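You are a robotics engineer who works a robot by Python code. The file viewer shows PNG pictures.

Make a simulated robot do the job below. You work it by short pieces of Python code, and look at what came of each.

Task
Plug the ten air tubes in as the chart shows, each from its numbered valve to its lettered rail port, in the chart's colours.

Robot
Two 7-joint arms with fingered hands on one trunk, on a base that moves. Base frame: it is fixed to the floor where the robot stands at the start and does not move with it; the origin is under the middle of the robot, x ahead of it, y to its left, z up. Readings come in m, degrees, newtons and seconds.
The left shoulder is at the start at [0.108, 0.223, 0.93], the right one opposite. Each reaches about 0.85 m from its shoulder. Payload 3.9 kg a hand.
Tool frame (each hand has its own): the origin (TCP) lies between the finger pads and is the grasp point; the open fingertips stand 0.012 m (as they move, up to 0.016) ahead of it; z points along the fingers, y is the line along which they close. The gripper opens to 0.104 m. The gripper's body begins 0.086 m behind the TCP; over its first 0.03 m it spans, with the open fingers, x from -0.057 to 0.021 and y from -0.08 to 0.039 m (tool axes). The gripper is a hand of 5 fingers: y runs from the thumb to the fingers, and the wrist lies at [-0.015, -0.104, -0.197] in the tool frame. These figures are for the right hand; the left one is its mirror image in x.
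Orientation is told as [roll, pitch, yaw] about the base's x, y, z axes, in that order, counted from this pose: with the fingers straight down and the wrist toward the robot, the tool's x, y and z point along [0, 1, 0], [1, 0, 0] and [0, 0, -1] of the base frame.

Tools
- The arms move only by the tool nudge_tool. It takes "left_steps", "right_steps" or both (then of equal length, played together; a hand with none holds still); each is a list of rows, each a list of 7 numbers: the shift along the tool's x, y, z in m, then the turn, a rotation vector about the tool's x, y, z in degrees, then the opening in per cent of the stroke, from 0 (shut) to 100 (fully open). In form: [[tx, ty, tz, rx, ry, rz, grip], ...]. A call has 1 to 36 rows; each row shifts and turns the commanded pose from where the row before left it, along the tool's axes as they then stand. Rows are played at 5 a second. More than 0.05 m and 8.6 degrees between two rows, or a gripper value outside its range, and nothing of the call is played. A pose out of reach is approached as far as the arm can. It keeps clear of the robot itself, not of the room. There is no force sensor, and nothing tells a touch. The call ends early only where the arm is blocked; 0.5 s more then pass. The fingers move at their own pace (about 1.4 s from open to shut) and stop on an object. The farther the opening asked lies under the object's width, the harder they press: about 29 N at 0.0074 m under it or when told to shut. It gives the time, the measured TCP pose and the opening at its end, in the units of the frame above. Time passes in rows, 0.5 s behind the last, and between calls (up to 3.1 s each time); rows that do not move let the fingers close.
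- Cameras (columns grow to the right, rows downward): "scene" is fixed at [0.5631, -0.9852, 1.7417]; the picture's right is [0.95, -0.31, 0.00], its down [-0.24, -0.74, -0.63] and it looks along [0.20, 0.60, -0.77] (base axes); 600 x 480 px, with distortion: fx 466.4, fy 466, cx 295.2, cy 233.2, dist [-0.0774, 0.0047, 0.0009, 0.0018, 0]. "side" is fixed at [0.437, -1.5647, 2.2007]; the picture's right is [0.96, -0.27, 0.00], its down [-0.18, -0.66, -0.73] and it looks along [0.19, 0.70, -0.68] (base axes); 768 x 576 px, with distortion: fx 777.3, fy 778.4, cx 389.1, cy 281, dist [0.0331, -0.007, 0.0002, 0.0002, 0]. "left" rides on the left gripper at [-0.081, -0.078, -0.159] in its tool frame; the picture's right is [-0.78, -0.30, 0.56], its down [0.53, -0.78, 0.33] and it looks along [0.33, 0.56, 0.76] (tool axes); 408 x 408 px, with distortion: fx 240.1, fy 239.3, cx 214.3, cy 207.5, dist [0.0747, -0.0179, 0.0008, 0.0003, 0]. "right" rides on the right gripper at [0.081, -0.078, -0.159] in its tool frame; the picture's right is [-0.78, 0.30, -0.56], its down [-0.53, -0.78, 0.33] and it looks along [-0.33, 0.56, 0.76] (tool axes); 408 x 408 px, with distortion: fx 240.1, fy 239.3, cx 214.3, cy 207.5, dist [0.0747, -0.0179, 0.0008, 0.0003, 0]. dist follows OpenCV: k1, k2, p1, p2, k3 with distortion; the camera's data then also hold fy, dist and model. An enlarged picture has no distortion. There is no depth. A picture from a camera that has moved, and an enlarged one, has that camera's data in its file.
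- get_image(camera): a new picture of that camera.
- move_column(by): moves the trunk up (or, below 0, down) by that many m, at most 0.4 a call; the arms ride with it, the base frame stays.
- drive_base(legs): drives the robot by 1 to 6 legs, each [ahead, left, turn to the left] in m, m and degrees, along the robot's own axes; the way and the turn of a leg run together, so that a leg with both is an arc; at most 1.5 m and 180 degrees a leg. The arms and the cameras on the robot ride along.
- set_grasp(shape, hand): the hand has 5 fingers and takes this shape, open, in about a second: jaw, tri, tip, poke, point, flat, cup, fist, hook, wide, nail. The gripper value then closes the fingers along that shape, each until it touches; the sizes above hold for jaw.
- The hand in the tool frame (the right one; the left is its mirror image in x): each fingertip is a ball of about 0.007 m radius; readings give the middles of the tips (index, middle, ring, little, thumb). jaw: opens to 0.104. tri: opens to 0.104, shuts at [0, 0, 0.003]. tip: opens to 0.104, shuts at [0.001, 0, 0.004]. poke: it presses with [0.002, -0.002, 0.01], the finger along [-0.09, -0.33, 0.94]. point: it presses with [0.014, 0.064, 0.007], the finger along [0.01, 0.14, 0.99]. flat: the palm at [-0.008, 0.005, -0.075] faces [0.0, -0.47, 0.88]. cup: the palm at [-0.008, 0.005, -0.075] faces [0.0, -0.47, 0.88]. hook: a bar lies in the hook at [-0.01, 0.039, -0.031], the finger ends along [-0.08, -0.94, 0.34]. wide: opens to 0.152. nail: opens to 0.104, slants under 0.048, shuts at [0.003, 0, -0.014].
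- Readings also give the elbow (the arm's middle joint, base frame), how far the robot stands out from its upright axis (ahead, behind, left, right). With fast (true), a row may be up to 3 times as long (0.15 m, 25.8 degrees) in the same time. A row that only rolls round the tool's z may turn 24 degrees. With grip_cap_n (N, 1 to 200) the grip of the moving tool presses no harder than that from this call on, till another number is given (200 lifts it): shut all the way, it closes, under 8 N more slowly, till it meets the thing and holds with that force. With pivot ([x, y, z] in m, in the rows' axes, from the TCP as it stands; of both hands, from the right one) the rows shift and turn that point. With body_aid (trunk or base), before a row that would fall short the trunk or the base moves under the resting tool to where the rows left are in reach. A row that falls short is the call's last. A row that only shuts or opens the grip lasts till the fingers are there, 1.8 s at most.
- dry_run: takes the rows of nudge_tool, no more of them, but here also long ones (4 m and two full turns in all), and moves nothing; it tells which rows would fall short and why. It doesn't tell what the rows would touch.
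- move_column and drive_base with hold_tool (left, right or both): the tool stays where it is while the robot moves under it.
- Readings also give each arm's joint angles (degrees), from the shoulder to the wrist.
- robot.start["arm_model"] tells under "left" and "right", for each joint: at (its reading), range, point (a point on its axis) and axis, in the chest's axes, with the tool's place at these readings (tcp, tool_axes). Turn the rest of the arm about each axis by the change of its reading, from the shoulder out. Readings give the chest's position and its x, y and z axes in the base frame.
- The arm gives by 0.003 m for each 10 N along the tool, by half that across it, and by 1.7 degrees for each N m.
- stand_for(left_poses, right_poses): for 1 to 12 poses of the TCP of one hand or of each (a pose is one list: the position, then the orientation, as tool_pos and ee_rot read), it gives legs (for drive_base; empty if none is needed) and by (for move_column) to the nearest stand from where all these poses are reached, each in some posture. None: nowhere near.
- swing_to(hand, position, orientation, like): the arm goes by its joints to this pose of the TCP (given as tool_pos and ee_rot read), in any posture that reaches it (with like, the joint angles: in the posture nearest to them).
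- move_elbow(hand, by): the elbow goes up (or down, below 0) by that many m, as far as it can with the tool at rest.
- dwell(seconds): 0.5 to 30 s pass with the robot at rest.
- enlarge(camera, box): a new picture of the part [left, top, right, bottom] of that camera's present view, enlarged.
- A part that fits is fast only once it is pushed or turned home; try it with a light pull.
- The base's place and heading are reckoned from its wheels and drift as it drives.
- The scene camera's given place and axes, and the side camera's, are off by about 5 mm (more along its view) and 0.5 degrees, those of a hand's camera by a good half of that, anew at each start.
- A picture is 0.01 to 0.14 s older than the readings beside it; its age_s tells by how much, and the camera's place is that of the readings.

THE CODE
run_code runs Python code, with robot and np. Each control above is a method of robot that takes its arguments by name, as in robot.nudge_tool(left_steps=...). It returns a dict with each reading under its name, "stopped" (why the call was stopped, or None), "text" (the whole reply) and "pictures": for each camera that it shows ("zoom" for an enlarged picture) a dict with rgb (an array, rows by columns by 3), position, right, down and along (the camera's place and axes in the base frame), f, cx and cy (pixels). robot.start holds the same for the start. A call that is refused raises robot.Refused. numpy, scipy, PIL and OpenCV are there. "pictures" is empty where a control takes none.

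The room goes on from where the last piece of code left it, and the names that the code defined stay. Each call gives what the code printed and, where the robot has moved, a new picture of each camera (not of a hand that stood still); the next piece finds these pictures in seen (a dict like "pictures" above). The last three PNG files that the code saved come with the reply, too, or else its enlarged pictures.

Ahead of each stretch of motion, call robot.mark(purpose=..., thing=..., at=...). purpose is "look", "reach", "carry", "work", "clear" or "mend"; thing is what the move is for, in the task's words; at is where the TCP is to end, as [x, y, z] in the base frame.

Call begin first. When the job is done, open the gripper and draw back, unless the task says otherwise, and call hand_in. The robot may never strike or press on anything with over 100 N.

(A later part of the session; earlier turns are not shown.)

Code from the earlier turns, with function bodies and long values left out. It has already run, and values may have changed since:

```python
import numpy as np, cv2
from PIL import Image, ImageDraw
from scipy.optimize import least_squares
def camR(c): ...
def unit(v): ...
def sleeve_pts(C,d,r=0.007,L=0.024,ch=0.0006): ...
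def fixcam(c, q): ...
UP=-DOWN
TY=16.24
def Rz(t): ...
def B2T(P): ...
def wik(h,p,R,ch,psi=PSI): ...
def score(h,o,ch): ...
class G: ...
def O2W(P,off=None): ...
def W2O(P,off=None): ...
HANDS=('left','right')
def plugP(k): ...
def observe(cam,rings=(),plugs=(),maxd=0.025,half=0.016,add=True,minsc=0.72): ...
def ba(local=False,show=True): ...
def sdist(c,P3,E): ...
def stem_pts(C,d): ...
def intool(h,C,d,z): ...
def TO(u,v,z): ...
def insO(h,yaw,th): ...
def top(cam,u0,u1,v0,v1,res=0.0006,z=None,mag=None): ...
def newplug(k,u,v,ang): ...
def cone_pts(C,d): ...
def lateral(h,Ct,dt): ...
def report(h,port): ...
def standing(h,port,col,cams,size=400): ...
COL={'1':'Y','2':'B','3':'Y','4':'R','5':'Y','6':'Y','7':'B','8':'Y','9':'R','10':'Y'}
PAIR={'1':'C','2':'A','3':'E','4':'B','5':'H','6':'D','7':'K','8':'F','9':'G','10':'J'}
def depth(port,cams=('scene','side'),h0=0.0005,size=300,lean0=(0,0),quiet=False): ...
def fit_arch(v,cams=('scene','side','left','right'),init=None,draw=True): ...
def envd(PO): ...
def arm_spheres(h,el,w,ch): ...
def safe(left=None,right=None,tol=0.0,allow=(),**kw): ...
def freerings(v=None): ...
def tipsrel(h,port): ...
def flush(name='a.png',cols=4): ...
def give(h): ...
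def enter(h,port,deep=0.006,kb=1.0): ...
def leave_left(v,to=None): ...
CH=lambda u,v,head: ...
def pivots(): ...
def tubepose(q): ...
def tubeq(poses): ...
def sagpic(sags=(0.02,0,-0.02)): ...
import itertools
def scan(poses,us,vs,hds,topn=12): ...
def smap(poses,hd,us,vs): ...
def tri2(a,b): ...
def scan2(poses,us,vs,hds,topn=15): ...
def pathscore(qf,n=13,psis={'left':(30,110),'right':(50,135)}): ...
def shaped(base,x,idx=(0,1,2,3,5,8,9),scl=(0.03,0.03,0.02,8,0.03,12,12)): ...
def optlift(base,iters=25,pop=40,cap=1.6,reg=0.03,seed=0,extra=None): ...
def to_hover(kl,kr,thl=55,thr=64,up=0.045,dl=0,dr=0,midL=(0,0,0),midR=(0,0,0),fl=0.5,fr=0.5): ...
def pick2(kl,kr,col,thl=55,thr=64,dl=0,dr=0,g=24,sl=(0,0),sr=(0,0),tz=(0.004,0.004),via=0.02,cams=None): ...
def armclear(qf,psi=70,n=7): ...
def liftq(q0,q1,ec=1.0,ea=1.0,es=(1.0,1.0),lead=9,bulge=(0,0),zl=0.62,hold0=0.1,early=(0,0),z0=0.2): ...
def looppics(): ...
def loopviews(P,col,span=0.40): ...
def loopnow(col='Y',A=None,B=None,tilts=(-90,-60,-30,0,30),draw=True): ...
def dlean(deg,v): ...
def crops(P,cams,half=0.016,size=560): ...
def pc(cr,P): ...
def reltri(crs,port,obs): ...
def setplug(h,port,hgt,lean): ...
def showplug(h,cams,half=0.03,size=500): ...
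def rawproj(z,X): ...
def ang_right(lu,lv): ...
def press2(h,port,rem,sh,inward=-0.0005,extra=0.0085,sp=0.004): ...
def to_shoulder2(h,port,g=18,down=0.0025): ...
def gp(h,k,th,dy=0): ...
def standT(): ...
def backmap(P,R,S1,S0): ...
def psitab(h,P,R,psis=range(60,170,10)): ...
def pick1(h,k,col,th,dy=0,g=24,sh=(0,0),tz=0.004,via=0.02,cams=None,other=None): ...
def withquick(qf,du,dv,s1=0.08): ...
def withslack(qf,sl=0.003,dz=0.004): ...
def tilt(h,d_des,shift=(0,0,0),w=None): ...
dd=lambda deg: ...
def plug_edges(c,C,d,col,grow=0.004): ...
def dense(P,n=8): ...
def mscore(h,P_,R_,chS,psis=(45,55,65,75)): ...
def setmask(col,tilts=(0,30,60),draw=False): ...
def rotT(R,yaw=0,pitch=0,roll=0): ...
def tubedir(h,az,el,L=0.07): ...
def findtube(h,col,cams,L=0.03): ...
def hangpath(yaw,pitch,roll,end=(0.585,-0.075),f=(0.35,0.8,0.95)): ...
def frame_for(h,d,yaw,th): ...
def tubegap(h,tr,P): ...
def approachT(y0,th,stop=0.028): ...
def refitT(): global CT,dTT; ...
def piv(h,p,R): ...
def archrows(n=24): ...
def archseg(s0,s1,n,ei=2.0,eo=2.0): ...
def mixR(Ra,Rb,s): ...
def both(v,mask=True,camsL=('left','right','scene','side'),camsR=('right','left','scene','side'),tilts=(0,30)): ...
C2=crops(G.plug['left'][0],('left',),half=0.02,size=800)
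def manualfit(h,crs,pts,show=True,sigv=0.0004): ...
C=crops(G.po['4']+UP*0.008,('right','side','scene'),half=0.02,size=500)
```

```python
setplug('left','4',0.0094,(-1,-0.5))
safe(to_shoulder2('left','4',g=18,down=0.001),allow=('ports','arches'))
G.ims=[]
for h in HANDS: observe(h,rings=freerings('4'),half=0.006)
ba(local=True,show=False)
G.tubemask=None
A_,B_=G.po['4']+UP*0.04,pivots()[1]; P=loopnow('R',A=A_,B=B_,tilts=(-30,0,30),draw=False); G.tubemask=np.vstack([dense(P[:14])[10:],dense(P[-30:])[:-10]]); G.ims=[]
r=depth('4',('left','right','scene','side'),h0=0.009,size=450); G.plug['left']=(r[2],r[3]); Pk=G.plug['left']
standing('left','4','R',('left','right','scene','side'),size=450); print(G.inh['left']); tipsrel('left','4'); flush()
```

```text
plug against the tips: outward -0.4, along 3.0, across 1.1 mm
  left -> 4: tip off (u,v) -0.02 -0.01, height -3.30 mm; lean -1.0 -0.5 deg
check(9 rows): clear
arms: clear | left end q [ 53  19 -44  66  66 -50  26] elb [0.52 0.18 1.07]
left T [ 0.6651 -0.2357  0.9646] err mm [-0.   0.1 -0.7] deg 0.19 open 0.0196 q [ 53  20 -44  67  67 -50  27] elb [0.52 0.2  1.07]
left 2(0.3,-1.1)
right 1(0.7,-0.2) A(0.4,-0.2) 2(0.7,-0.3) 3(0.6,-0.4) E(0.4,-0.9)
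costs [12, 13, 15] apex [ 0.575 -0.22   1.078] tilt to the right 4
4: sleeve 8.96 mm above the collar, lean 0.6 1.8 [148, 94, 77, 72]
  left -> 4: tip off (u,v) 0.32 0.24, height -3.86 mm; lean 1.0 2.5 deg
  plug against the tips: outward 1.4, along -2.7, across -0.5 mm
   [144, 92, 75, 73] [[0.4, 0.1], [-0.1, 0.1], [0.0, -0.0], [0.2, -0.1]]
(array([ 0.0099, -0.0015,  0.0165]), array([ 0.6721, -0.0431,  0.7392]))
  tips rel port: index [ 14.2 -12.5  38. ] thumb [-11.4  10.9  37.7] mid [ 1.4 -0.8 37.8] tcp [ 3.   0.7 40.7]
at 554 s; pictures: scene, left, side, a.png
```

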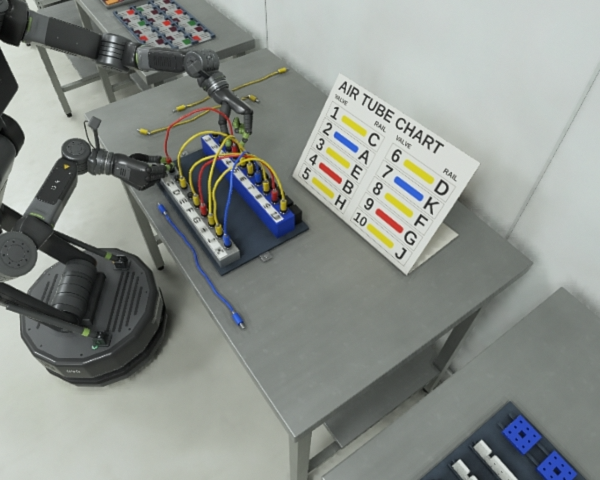

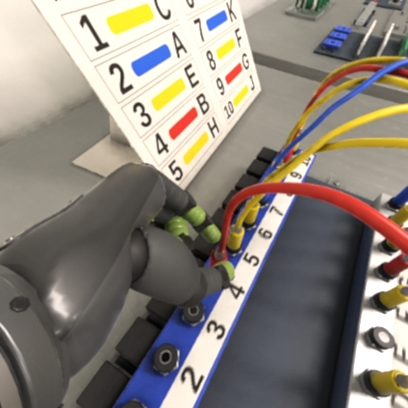

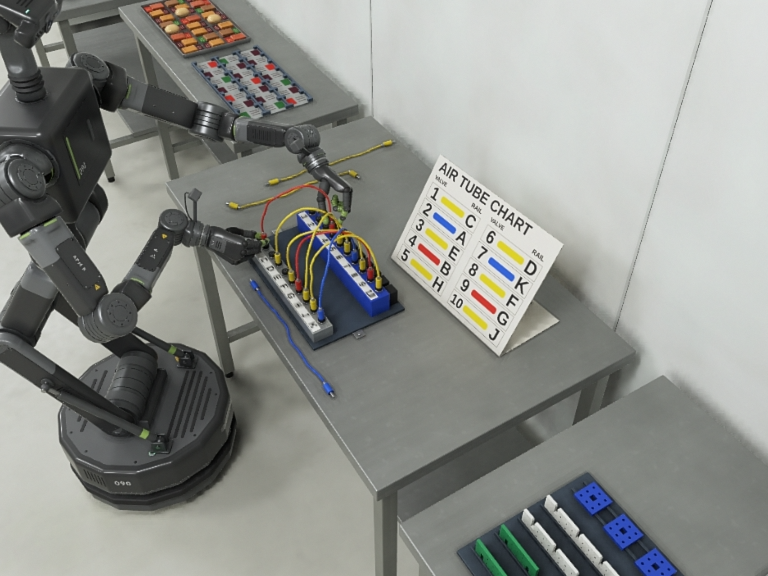

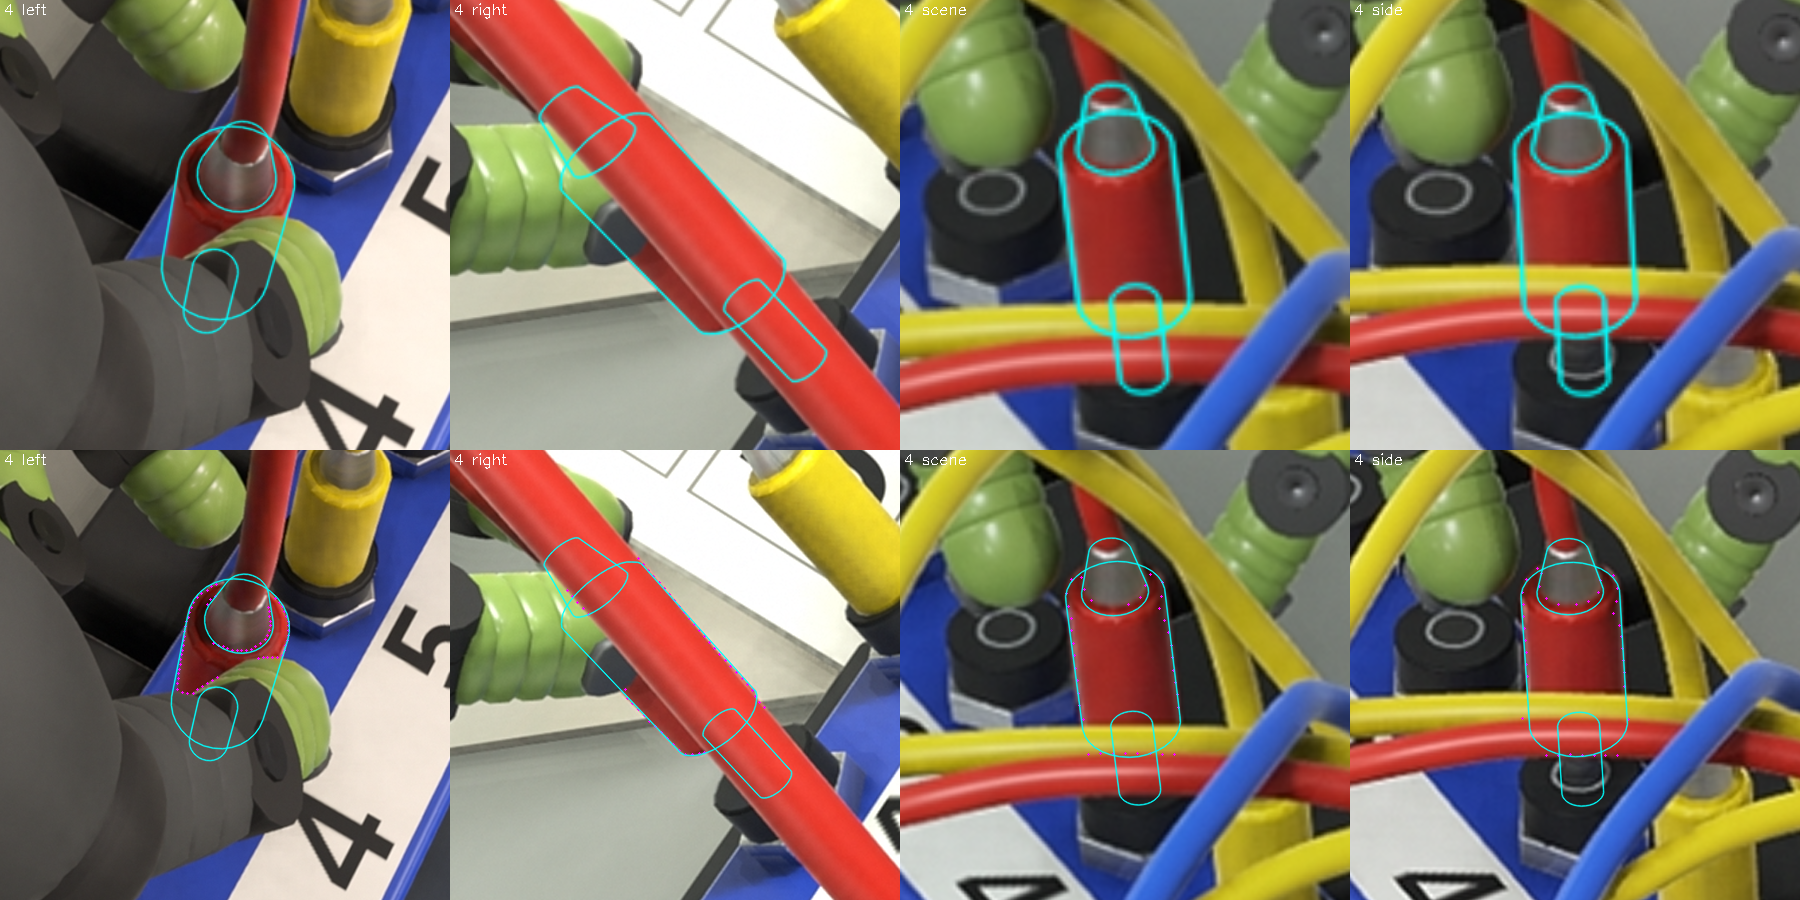

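```python
safe(press2('left','4',0.009,(0.0006,0.002),inward=-0.0004,extra=0.010),allow=('ports','arches'),grip_cap_n=12)
G.ims=[]; tipsrel('left','4'); print('give %.1f'%(give('left')*1000)); print(G.r['left_fingertips'][0],G.r['left_fingertips'][4])
C=crops(G.po['4']+UP*0.012,('right','side','scene'),half=0.028,size=600); flush('a.png')
```

```text
check(10 rows): clear
arms: clear | left end q [ 52  19 -44  65  67 -49  25] elb [0.52 0.18 1.06]
left T [ 0.6646 -0.236   0.9602] err mm [-0.1 -1.1  9.1] deg 0.65 open 0.0001 q [ 52  20 -43  66  67 -49  25] elb [0.52 0.19 1.06]
  tips rel port: index [ 4.1 -6.5 34.6] thumb [-7.   3.4 33.8] mid [-1.5 -1.6 34.2] tcp [ 2.4 -0.6 36.5]
give 9.1
[-0.001, 0.0052, 0.0036] [-0.0012, -0.0097, 0.004]
at 557 s; pictures: scene, right, left, side, a.png
```

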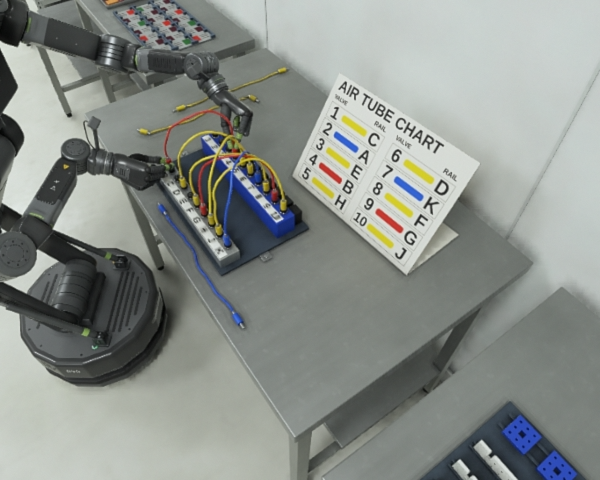

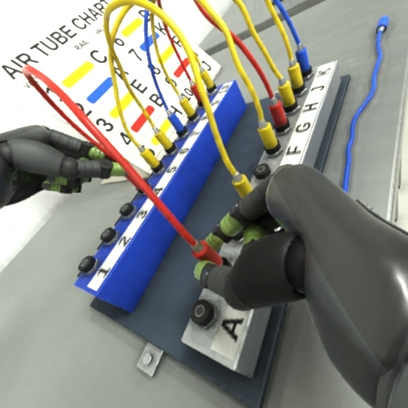

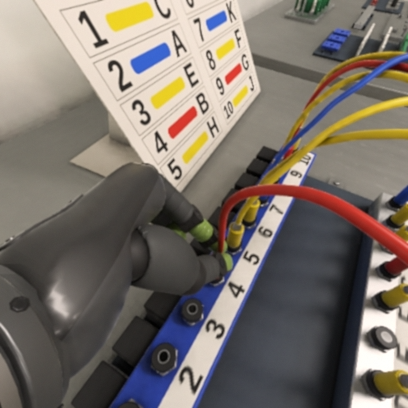

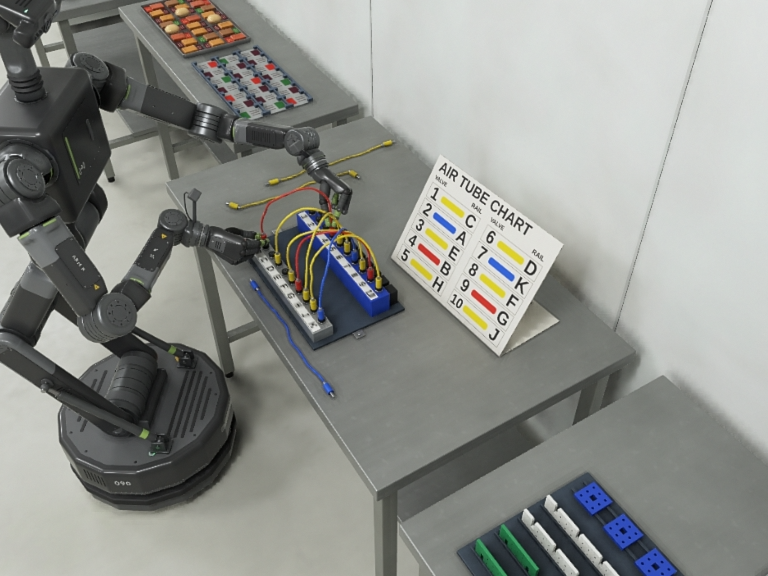

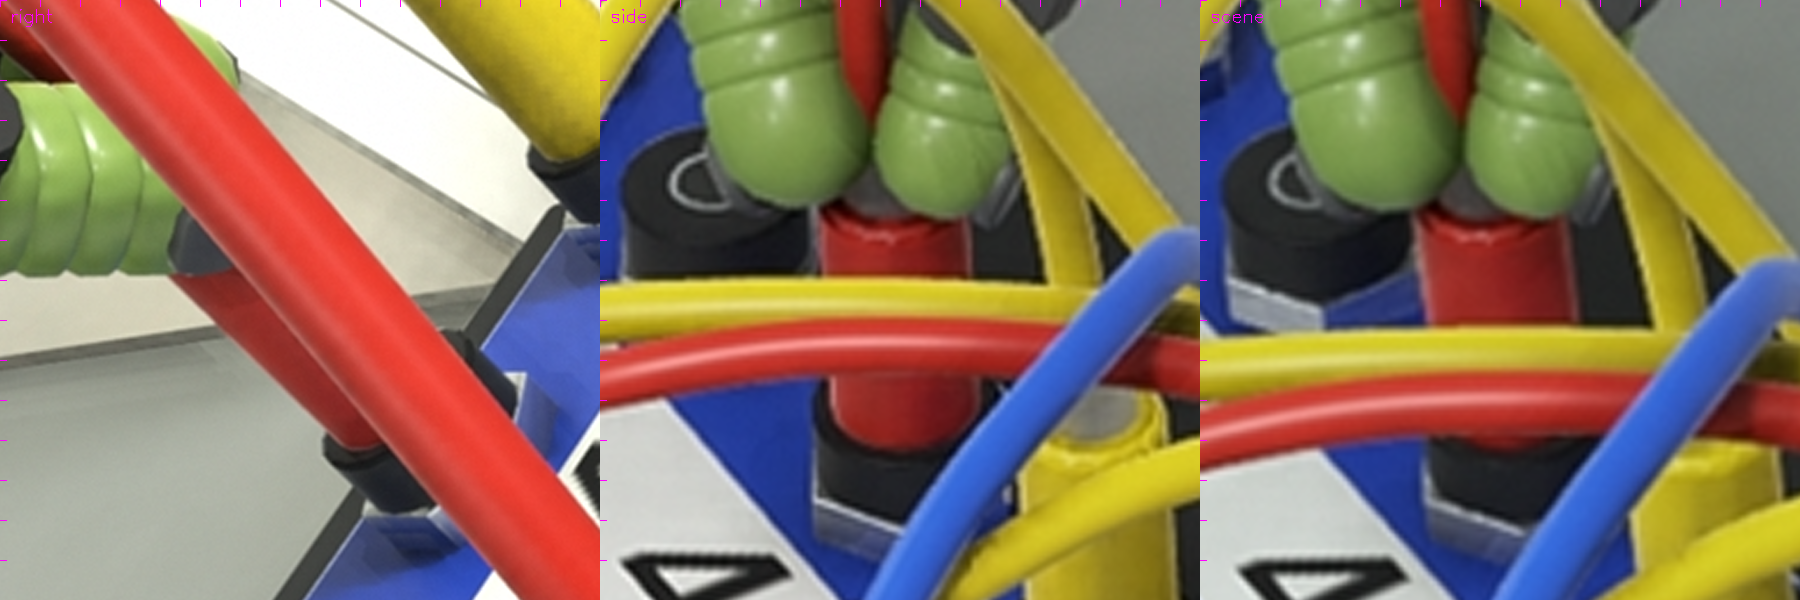

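```python
trL=leave_left('4',(TO(0.68,-0.06,0.99),insO('left',-58,48),24)); robot.mark(purpose='clear',thing='red air tube',at=[float(x) for x in O2W(trL[-1][0])])
safe(trL,allow=('ports','arches')); G.done.add('4')
def standcheck(h,port,v,cams,h0=0.0098,tilts=(-30,0,30)):
    G.ims=[]
    for k in HANDS: observe(k,rings=freerings(v),half=0.006)
    ba(local=True,show=False); G.tubemask=None
    P=loopnow(COL[v],A=G.po[v]+UP*(0.03 if v in G.done else 0.04),B=G.po[PAIR[v]]+UP*0.04,tilts=tilts,draw=False); G.tubemask=np.vstack([dense(P[:14])[10:],dense(P[-14:])[:-10]]); G.ims=[]
    r=depth(port,cams,h0=h0,size=450); G.plug[h]=(r[2],r[3]); G.Pk=G.plug[h]
    standing(h,port,COL[v],cams,size=450); print(G.inh[h]); tipsrel(h,port); flush(cols=len(cams))
robot.mark(purpose='work',thing='red air tube',at=[float(x) for x in G.po['B']+UP*0.035])
safe(right=to_shoulder2('right','B',g=18,down=0.0005),allow=('ports','arches'))
standcheck('right','B','4',('right','left','scene','side'))
```

```text
check(13 rows): clear
arms: clear | left end q [ 44  37 -26  69  96 -73  -3] elb [0.52 0.3  1.07]
left T [ 0.6825 -0.0436  0.9905] err mm [0.8 1.1 0.5] deg 0.32 open 0.0233 q [ 45  40 -30  71 100 -71  -2] elb [0.53 0.31 1.07]
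check(9 rows): right rail rpip 12.0mm@1
arms: clear | right end q [ 33  23 -76 115 -29 -81 153] elb [ 0.08 -0.31  0.99]
right T [ 0.5038 -0.1633  0.943 ] err mm [ 0.8 -1.1 -1.5] deg 0.07 open 0.0163 q [ 32  23 -75 115 -30 -81 153] elb [ 0.09 -0.3   0.98]
left 1(0.0,-0.8) 2(0.0,-0.9) 3(0.1,-1.0) C(-0.4,-1.6) E(-0.4,-2.0)
right 1(1.5,0.5) A(0.6,0.3) 2(1.5,0.3) 3(1.4,0.2)
costs [22, 19, 23] apex [ 0.58  -0.215  1.073] tilt to the right 1
B: sleeve 6.40 mm above the collar, lean -0.1 -2.2 [184, 144, 30, 31]
  right -> B: tip off (u,v) 0.14 -0.11, height -6.29 mm; lean -0.2 -2.2 deg
  plug against the tips: outward -0.2, along 1.4, across -1.6 mm
   [190, 143, 30, 32] [[0.2, 0.1], [0.0, -0.1], [0.1, -0.1], [0.0, -0.1]]
(array([-0.0184, -0.0006,  0.0113]), array([-0.9088,  0.0673,  0.4117]))
  tips rel port: index [  3.9 -16.4  39.1] thumb [-2.1 16.3 40.1] mid [ 0.9 -0.  39.6] tcp [-1.9 -0.7 40.8]
at 564 s; pictures: scene, right, left, side, a.png
```

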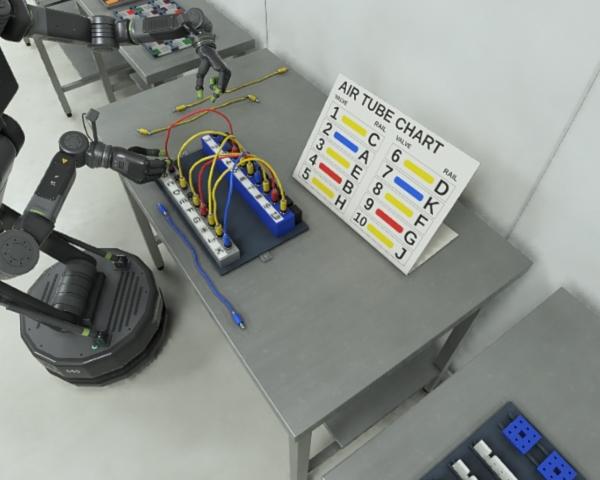

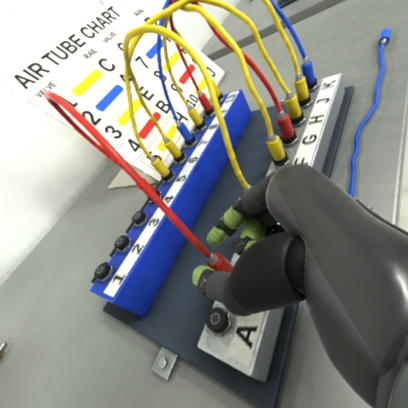

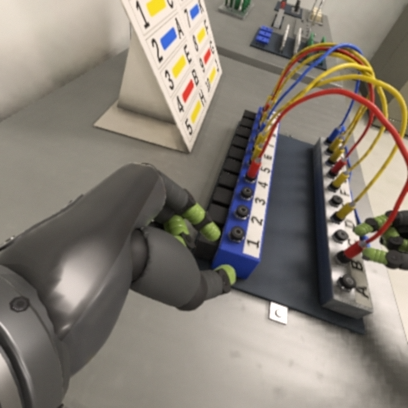

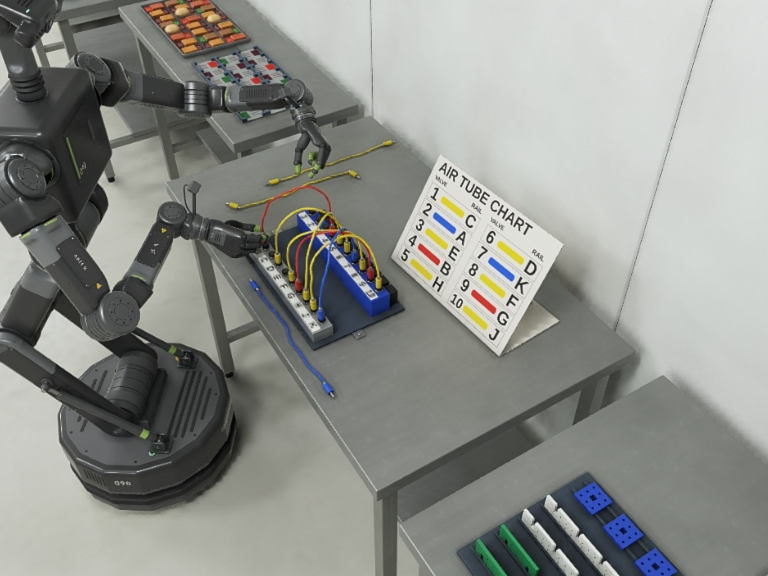

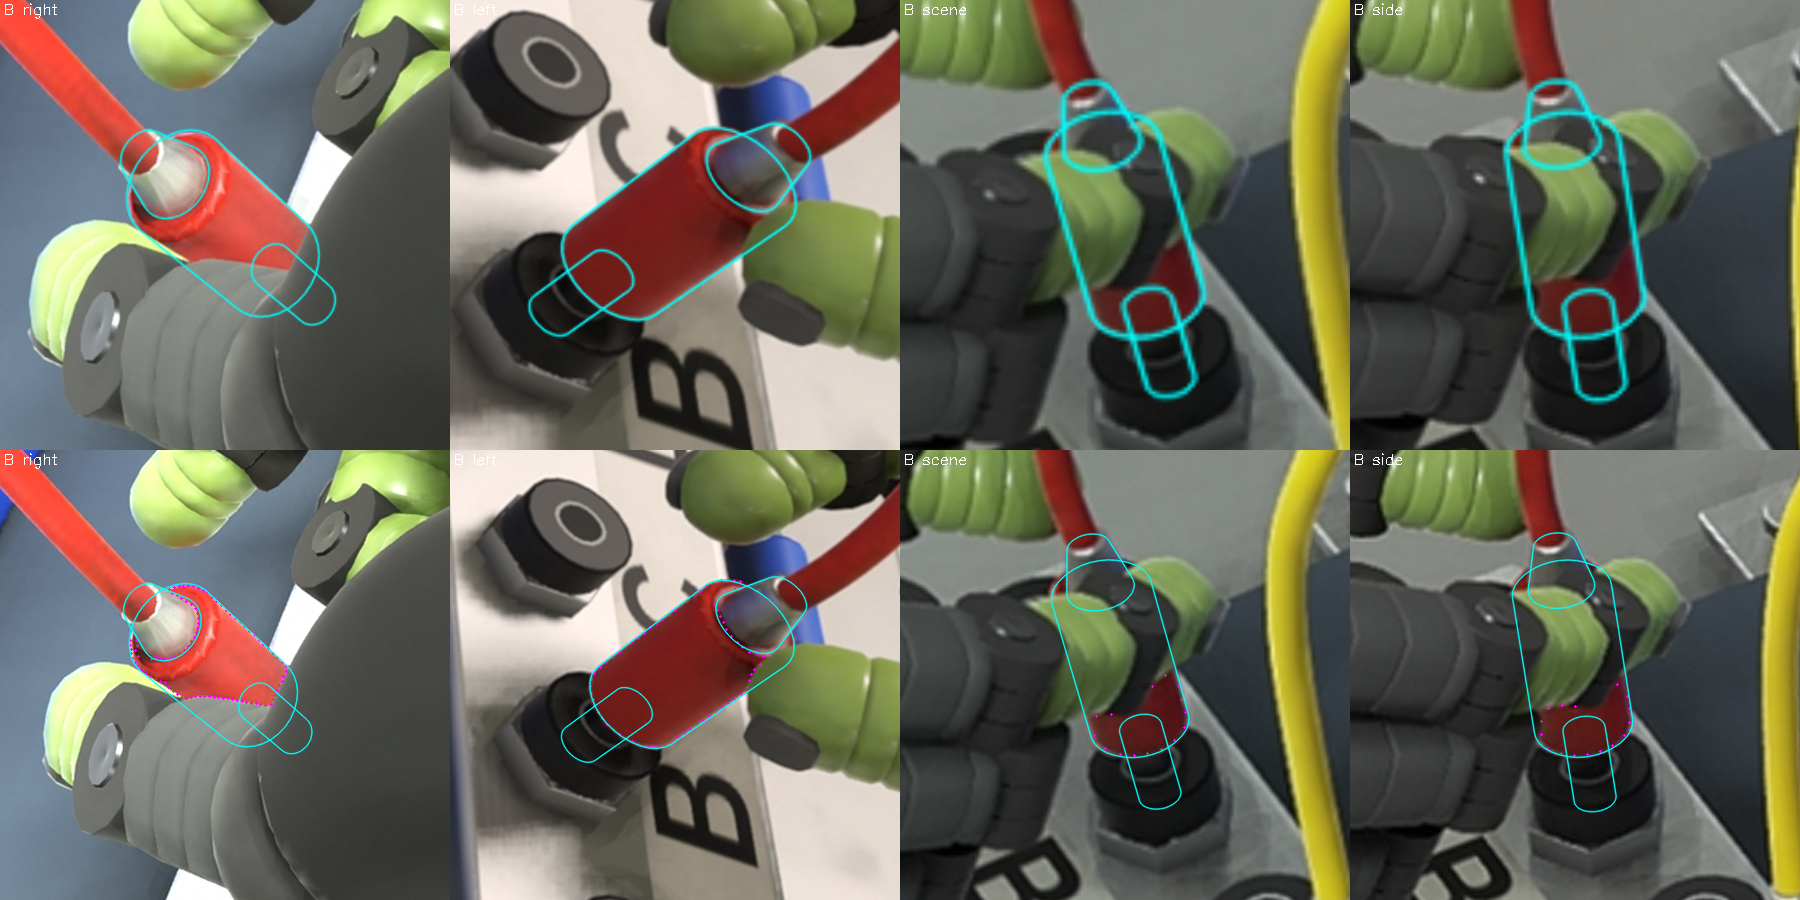

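```python
safe(right=press2('right','B',0.0064,(-0.0017,-0.0005),inward=0.0,extra=0.0105),allow=('ports','arches'),grip_cap_n=12)
G.ims=[]; G.tubemask=None
r=depth('B',('left','scene','side'),h0=0.0,size=450); tipsrel('right','B'); print('give %.1f'%(give('right')*1000)); 
r=depth('4',('left','side'),h0=-0.0005,size=450); flush(cols=5)
G.ims=[]; fit_arch('4',cams=('scene','side','left')); flush('b.png')
Image.fromarray(top('side',0.39,1.10,-0.15,0.30,res=0.0006)).save('c.png')
```

```text
check(10 rows): clear
arms: clear | right end q [ 31  23 -75 113 -32 -79 153] elb [ 0.07 -0.3   0.98]
right T [ 0.5007 -0.1629  0.9351] err mm [-0.2 -1.3  6.3] deg 0.66 open 0.0002 q [ 31  23 -75 113 -32 -79 154] elb [ 0.08 -0.3   0.98]
B: sleeve -0.79 mm above the collar, lean -0.6 0.8 [132, 52, 48]
  tips rel port: index [ 4.1 -6.3 38.5] thumb [-1.3  7.1 36.4] mid [ 1.4  0.4 37.4] tcp [-4.7 -0.1 33.4]
give 6.3
4: sleeve -0.88 mm above the collar, lean -0.9 -2.5 [149, 71]
arch 4 top [ 0.597 -0.216  1.071] len 0.346
at 568 s; pictures: scene, right, side, a.png, b.png, c.png
```

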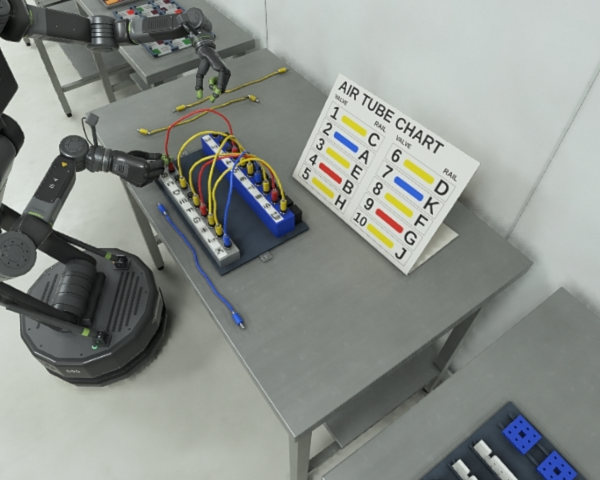

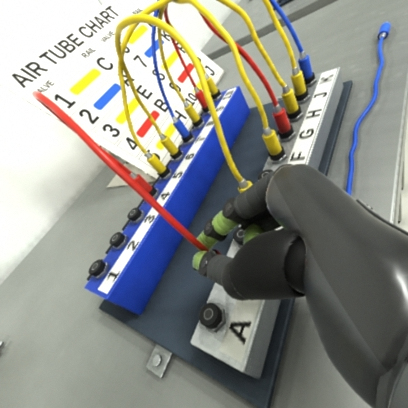

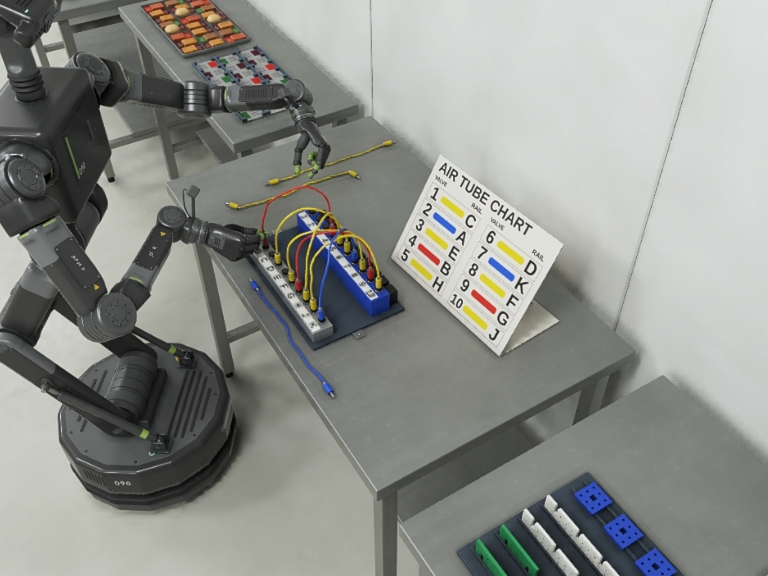

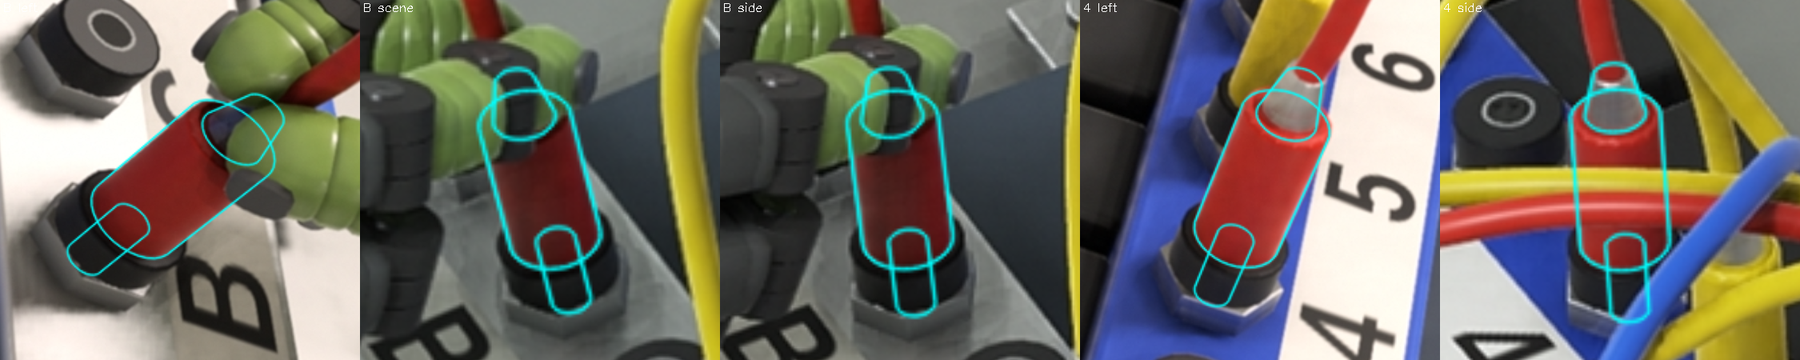

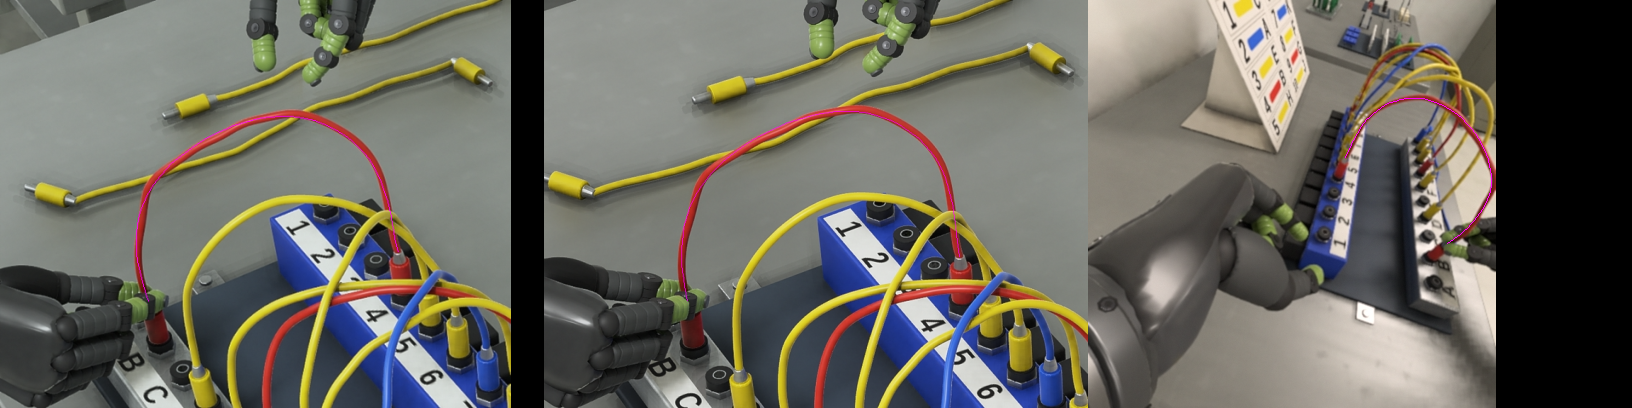

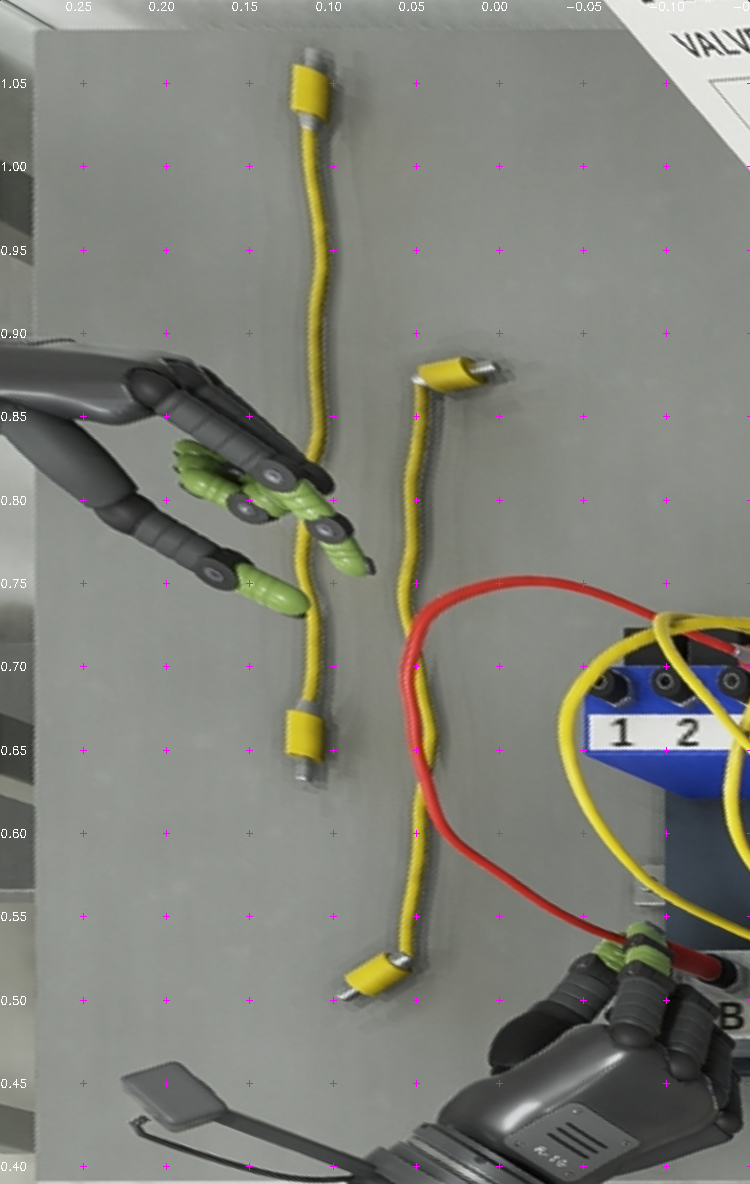

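```python
G.done.add('B')
newplug('Y2n9',0.659,0.117,-182); newplug('Y2f9',1.043,0.112,-3)
G.ims=[]
for cam in ('scene','side'): observe(cam,plugs=['Y2n9','Y2f9'])
flush()
def psc(h,Pw,Rw,ch,lo=40,hi=115,env=True):
    ps=np.arange(lo,hi+1,10.); o=wik(h,Pw,Rw,ch,np.radians(ps))
    if o is None: return -9,None
    s=score(h,o,ch)[:len(ps)].copy()
    if env:
        chO=(W2O(ch[0]),Rz(-G.off[2])@ch[1])
        for i in np.where(s>0)[0]:
            A,r=arm_spheres(h,W2O(o[1][i]),W2O(o[2]),chO); e=envd(A); s[i]=min(s[i],(min((e[k]-r).min() for k in e))/0.03)
    return round(float(s.max()),1),int(ps[s.argmax()])
def gpat(h,u,v,ang,th,dz=0.0):
    newplug('tmp',u,v,ang); P,R=gp(h,'tmp',th); G.free.discard('tmp'); return P+UP*dz,R
out=[]
for u,vv,hd in itertools.product((0.03,0.07,0.11),(0.2,0.25,0.3,0.35,0.4),(-45,-35,-25,-15)):
    if np.hypot(u-0.454,vv-0.253)<0.335: continue
    ch=CH(u,vv,hd); a=psc('right',*gpat('right',0.659,0.117,-182,64),ch)
    if a[0]<=0: continue
    for un in (0.42,0.45):
        b=psc('right',*gpat('right',un,0.135,-180,64,0.01),ch); c=psc('left',*gpat('left',un+0.384,0.113,-3,52),ch)
        out.append((min(a[0],b[0],c[0]),u,vv,hd,un,a,b,c))
out.sort(key=lambda o:-o[0])
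for o in out[:20]: print(o)
```

```text
scene Y2n9(-0.3,-0.6,-0.1deg) rim 0.50 Y2f9(0.3,1.5,-5.1deg) rim 0.30 REJECTED
side Y2n9(-0.5,-0.8,-0.0deg) rim 0.54 Y2f9(0.2,1.3,-3.8deg) rim 0.39 REJECTED
at 568 s; pictures: a.png
```

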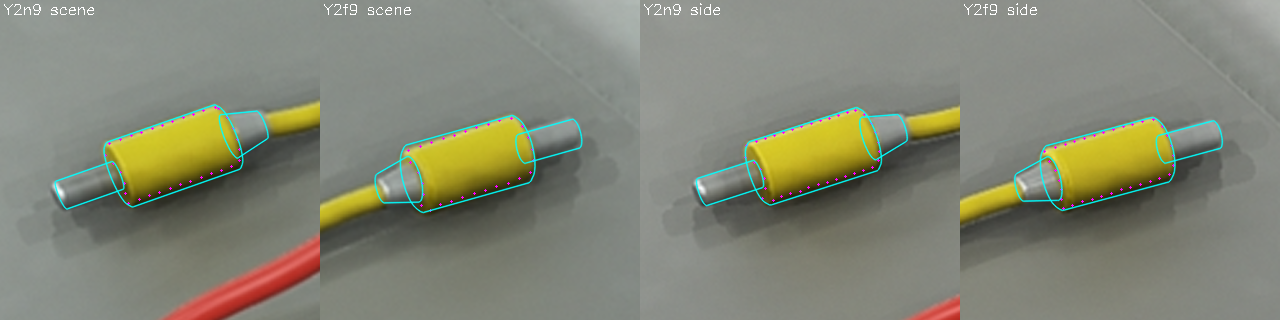

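```python
for h,th in (('right',64),('right',55),('left',55)):
    print(h,th)
    for hd in (-60,-45,-30,-15,0,15):
        rows=[]
        for u in (0.05,0.11,0.17,0.23):
            row=[]
            for vv in (-0.15,-0.05,0.05,0.15,0.25,0.35,0.45,0.55):
                if np.hypot(u-0.454,vv-0.253)<0.335: row.append('   leg '); continue
                a=psc(h,*gpat(h,0.659,0.117,-182,th),CH(u,vv,hd),hi=135); row.append('%3.1f/%3d'%a if a[0]>0 else '   .   ')
            rows.append('   u %.2f '%u+' '.join(row))
        if any('/' in r for r in rows): print(' hd',hd); print('\n'.join(r for r in rows if '/' in r))
```

```text
right 64
 hd -15
   u 0.23    .       .       leg     leg     leg     leg     leg  1.3/120
 hd 0
   u 0.17    .       .       .       leg     leg     leg  1.0/120 1.3/120
   u 0.23    .       .       leg     leg     leg     leg     leg  1.3/120
 hd 15
   u 0.11    .       .       .       .    0.7/130 1.1/130 1.1/130 1.4/120
   u 0.17    .       .       .       leg     leg     leg  1.1/120 1.3/120
   u 0.23    .       .       leg     leg     leg     leg     leg  1.3/120
right 55
 hd 0
   u 0.17    .       .       .       leg     leg     leg  0.8/130    .   
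   u 0.23    .       .       leg     leg     leg     leg     leg  1.0/130
 hd 15
   u 0.11    .       .       .       .       .       .    0.5/110    .   
   u 0.17    .       .       .       leg     leg     leg  1.0/130 1.2/130
   u 0.23    .       .       leg     leg     leg     leg     leg  0.9/120
left 55
 hd -60
   u 0.05 1.2/130 1.1/130 0.8/130 0.5/130    .       .       .       .   
   u 0.11 0.5/110 0.8/120 0.8/120 0.9/130 0.4/130    .       .       .   
   u 0.17    .    1.0/120 1.1/120    leg     leg     leg     .       .   
   u 0.23    .    0.6/110    leg     leg     leg     leg     leg     .   
 hd -45
   u 0.05 1.0/130 0.8/130 0.4/130    .       .       .       .       .   
   u 0.11 0.8/120 0.8/130 0.9/130 0.4/130    .       .       .       .   
   u 0.17 0.9/120 0.9/120 0.9/120    leg     leg     leg     .       .   
   u 0.23 1.0/120 1.1/120    leg     leg     leg     leg     leg     .   
 hd -30
   u 0.05 0.5/100    .       .       .       .       .       .       .   
   u 0.11 1.0/130 0.8/130 0.4/130    .       .       .       .       .   
   u 0.17 0.8/120 0.8/130 0.9/130    leg     leg     leg     .       .   
   u 0.23 0.9/120 1.0/120    leg     leg     leg     leg     leg     .   
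 hd -15
   u 0.11 0.7/130    .       .       .       .       .       .       .   
   u 0.17 0.9/130 0.7/130 0.3/130    leg     leg     leg     .       .   
   u 0.23 0.8/120 0.8/130    leg     leg     leg     leg     leg     .   
 hd 0
   u 0.17 0.7/130    .       .       leg     leg     leg     .       .   
   u 0.23 0.9/130 0.7/130    leg     leg     leg     leg     leg     .   
 hd 15
   u 0.23 0.7/130    .       leg     leg     leg     leg     leg     .
at 568 s; pictures: none, as the robot has not moved
```

```python
ch0=CH(-0.2,0,0)
def relmap(h,ang,th,hi=100):
    print(h,'stem',ang,'th',th); ls=np.arange(0.45,-0.61,-0.1); print('      ',' '.join('%4.0f'%(l*100) for l in ls))
    for a in (0.85,0.75,0.65,0.55,0.45,0.35):
        row=[]
        for l in ls:
            P,R=gpat(h,a-0.2,l,ang,th); ps=np.arange(40,hi+1,10.); o=wik(h,P,R,ch0,np.radians(ps))
            if o is None: row.append('   .'); continue
            elc=(o[1]-ch0[0])@ch0[1]; sg=1 if h=='left' else -1; tor=np.hypot(np.maximum(elc[:,0]-0.1,0),np.maximum(sg*elc[:,1]-0.13,0))-0.075
            s=np.minimum.reduce([o[4]/15,tor/0.03,(o[0][:,3]-10)/15,(o[1][:,2]-0.95)/0.04])[:len(ps)].max(); row.append('%4.1f'%s if s>0.2 else '   .')
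        print('  %.2f'%a,' '.join(row))
for ang in (-100,-120,-135,-150,-165): relmap('right',ang,68)
for ang in (0,20,40): relmap('left',ang,52)
```

```text
right stem -100 th 68
         45   35   25   15    5   -5  -15  -25  -35  -45  -55
  0.85    .    .    .    .    .    .    .    .    .    .    .
  0.75    .    .    .    .    .    .    .    .    .    .    .
  0.65    .    .    .    .    .  0.6  2.0  2.9  3.0  2.5  0.9
  0.55    .    .    .    .  0.5  1.8  2.3  2.7  3.1  3.8  4.0
  0.45    .    .    .    .  1.0  1.3  1.5  1.9  2.3  2.7  3.4
  0.35    .    .    .    .  0.7  0.7  0.7  1.1  1.1  1.5  2.3
right stem -120 th 68
         45   35   25   15    5   -5  -15  -25  -35  -45  -55
  0.85    .    .    .    .    .    .    .    .    .    .    .
  0.75    .    .    .    .    .    .    .    .    .    .    .
  0.65    .    .    .    .    .    .    .  1.7  2.0  1.4    .
  0.55    .    .    .    .    .  1.2  1.7  1.9  2.4  3.0  3.6
  0.45    .    .    .    .  0.5  0.9  1.0  1.3  1.8  2.5  3.4
  0.35    .    .    .    .  0.5  0.4  0.4  0.6  1.2  1.7  2.4
right stem -135 th 68
         45   35   25   15    5   -5  -15  -25  -35  -45  -55
  0.85    .    .    .    .    .    .    .    .    .    .    .
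  0.75    .    .    .    .    .    .    .    .    .    .    .
  0.65    .    .    .    .    .    .    .    .    .    .    .
  0.55    .    .    .    .    .  0.6  1.4  1.5  1.9  2.5  3.0
  0.45    .    .    .    .    .  0.7  0.7  0.9  1.3  1.9  2.7
  0.35    .    .    .    .  0.3  0.3  0.3  0.4  0.8  1.5  2.4
right stem -150 th 68
         45   35   25   15    5   -5  -15  -25  -35  -45  -55
  0.85    .    .    .    .    .    .    .    .    .    .    .
  0.75    .    .    .    .    .    .    .    .    .    .    .
  0.65    .    .    .    .    .    .    .    .    .    .    .
  0.55    .    .    .    .    .    .  1.1  1.2  1.6  2.1  2.0
  0.45    .    .    .    .    .  0.5  0.5  0.7  1.0  1.5  2.1
  0.35    .    .    .    .  0.2  0.2  0.3  0.3  0.5  1.1  1.8
right stem -165 th 68
         45   35   25   15    5   -5  -15  -25  -35  -45  -55
  0.85    .    .    .    .    .    .    .    .    .    .    .
  0.75    .    .    .    .    .    .    .    .    .    .    .
  0.65    .    .    .    .    .    .    .    .    .    .    .
  0.55    .    .    .    .    .    .    .  1.0  1.3  1.7    .
  0.45    .    .    .    .    .  0.3  0.4  0.5  0.7  1.1  1.7
  0.35    .    .    .    .    .  0.2  0.2  0.3  0.4  0.8  1.3
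left stem 0 th 52
         45   35   25   15    5   -5  -15  -25  -35  -45  -55
  0.85    .    .    .    .    .    .    .    .    .    .    .
  0.75    .    .    .    .    .    .    .    .    .    .    .
  0.65    .  1.2  2.6  3.1  2.9  2.0  0.4    .    .    .    .
  0.55  2.6  3.1  3.6  3.8  3.5  2.9  1.8  0.4    .    .    .
  0.45  2.9  3.4  2.7  2.3  2.4  2.8  2.2  1.0    .    .    .
  0.35  2.7  2.3  1.6  1.2  1.2  1.7  2.2  1.1    .    .    .
left stem 20 th 52
         45   35   25   15    5   -5  -15  -25  -35  -45  -55
  0.85    .    .    .    .    .    .    .    .    .    .    .
  0.75    .    .    .    .    .    .    .    .    .    .    .
  0.65  1.4  3.0  3.7  3.7  2.9  1.9  0.4    .    .    .    .
  0.55  3.4  4.0  3.4  3.3  3.5  2.5  1.4    .    .    .    .
  0.45  3.5  2.6  2.1  1.9  2.1  2.7  1.7  0.5    .    .    .
  0.35  2.2  1.7  1.1  0.9  1.1  1.8  1.7  0.5    .    .    .
left stem 40 th 52
         45   35   25   15    5   -5  -15  -25  -35  -45  -55
  0.85    .    .    .    .    .    .    .    .    .    .    .
  0.75    .    .  1.0  0.8    .    .    .    .    .    .    .
  0.65  2.8  3.8  4.0  3.4  2.5  1.4    .    .    .    .    .
  0.55  4.2  3.4  3.1  3.1  3.1  2.0  0.8    .    .    .    .
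  0.45  2.9  2.1  1.8  1.8  2.2  2.2  1.1    .    .    .    .
  0.35  2.0  1.2  0.8  0.8  1.3  1.5  1.1    .    .    .    .
at 568 s; pictures: none, as the robot has not moved
```

```python
newplug('Y3n9',0.516,0.075,118); newplug('Y3f9',0.877,0.03,-80); G.ims=[]
for cam in ('scene','side'): observe(cam,plugs=['Y3n9','Y3f9'])
flush()
print({k:(B2T(plugP(k))[:2].round(3),round(np.degrees(G.PL[k][2])-TY)) for k in ('Y3n','Y3f','Y3k')})
out=[]
for u,vv,hd,dz in itertools.product((0.05,0.08,0.11,0.14,0.17,0.2),(-0.05,0,0.05,0.1,0.15,0.2),(-20,-10,0,10,20,30),(0,)):
    if np.hypot(u-0.454,vv-0.253)<0.333: continue
    ch=CH(u,vv,hd); a=psc('left',*gpat('left',0.516,0.075,118,52),ch,hi=120)
    if a[0]<=0: continue
    for uf,vf in ((0.84,0.04),(0.78,0.04),(0.74,0.04)):
        b=psc('right',*gpat('right',uf,vf,-85,64),ch); c=psc('left',*gpat('left',uf,vf+0.38,90,52,0.03),ch)
        out.append((min(a[0],b[0],c[0]),u,vv,hd,uf,a,b,c))
out.sort(key=lambda o:-o[0])
for o in out[:16]: print(o)
```

```text
scene Y3n9(0.6,-2.1,5.4deg) rim 0.65 Y3f9(-0.8,-2.3,2.8deg) rim 0.61
side Y3n9(0.4,-2.3,5.5deg) rim 0.58 Y3f9(-1.1,-2.4,2.6deg) rim 0.65
{'Y3n': (array([0.601, 0.047]), -195), 'Y3f': (array([0.983, 0.015]), 4), 'Y3k': (array([ 0.878, -0.078]), -141)}
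(0.9, 0.14, -0.05, 10, 0.74, (0.9, 120), (0.9, 80), (3.3, 60))
(0.8, 0.17, -0.05, 10, 0.78, (0.8, 120), (0.8, 80), (3.0, 50))
(0.8, 0.17, -0.05, 10, 0.74, (0.8, 120), (1.0, 100), (3.9, 90))
(0.8, 0.17, 0, 0, 0.74, (0.8, 120), (0.9, 80), (3.2, 100))
(0.8, 0.2, -0.05, 10, 0.78, (0.8, 120), (1.0, 100), (3.7, 70))
(0.8, 0.2, -0.05, 10, 0.74, (0.8, 120), (1.0, 110), (3.7, 90))
(0.8, 0.2, 0, 0, 0.78, (0.8, 120), (0.8, 90), (3.2, 90))
(0.8, 0.2, 0, 0, 0.74, (0.8, 120), (1.0, 100), (3.1, 100))
(0.6, 0.08, 0, 10, 0.74, (0.6, 100), (0.9, 80), (1.6, 40))
(0.6, 0.14, 0, 0, 0.74, (0.9, 120), (0.6, 80), (3.4, 90))
(0.6, 0.14, 0, 10, 0.78, (0.6, 110), (1.3, 80), (2.4, 50))
(0.6, 0.14, 0, 10, 0.74, (0.6, 110), (1.5, 100), (3.5, 90))
(0.6, 0.17, 0.05, -10, 0.74, (0.8, 120), (0.6, 70), (2.7, 100))
(0.5, 0.11, 0, 10, 0.74, (0.5, 110), (1.4, 80), (2.7, 60))
(0.5, 0.11, 0.05, 0, 0.74, (0.5, 110), (1.0, 80), (3.3, 90))
(0.5, 0.14, -0.05, 20, 0.74, (0.5, 110), (1.8, 110), (2.0, 40))
at 568 s; pictures: a.png
```

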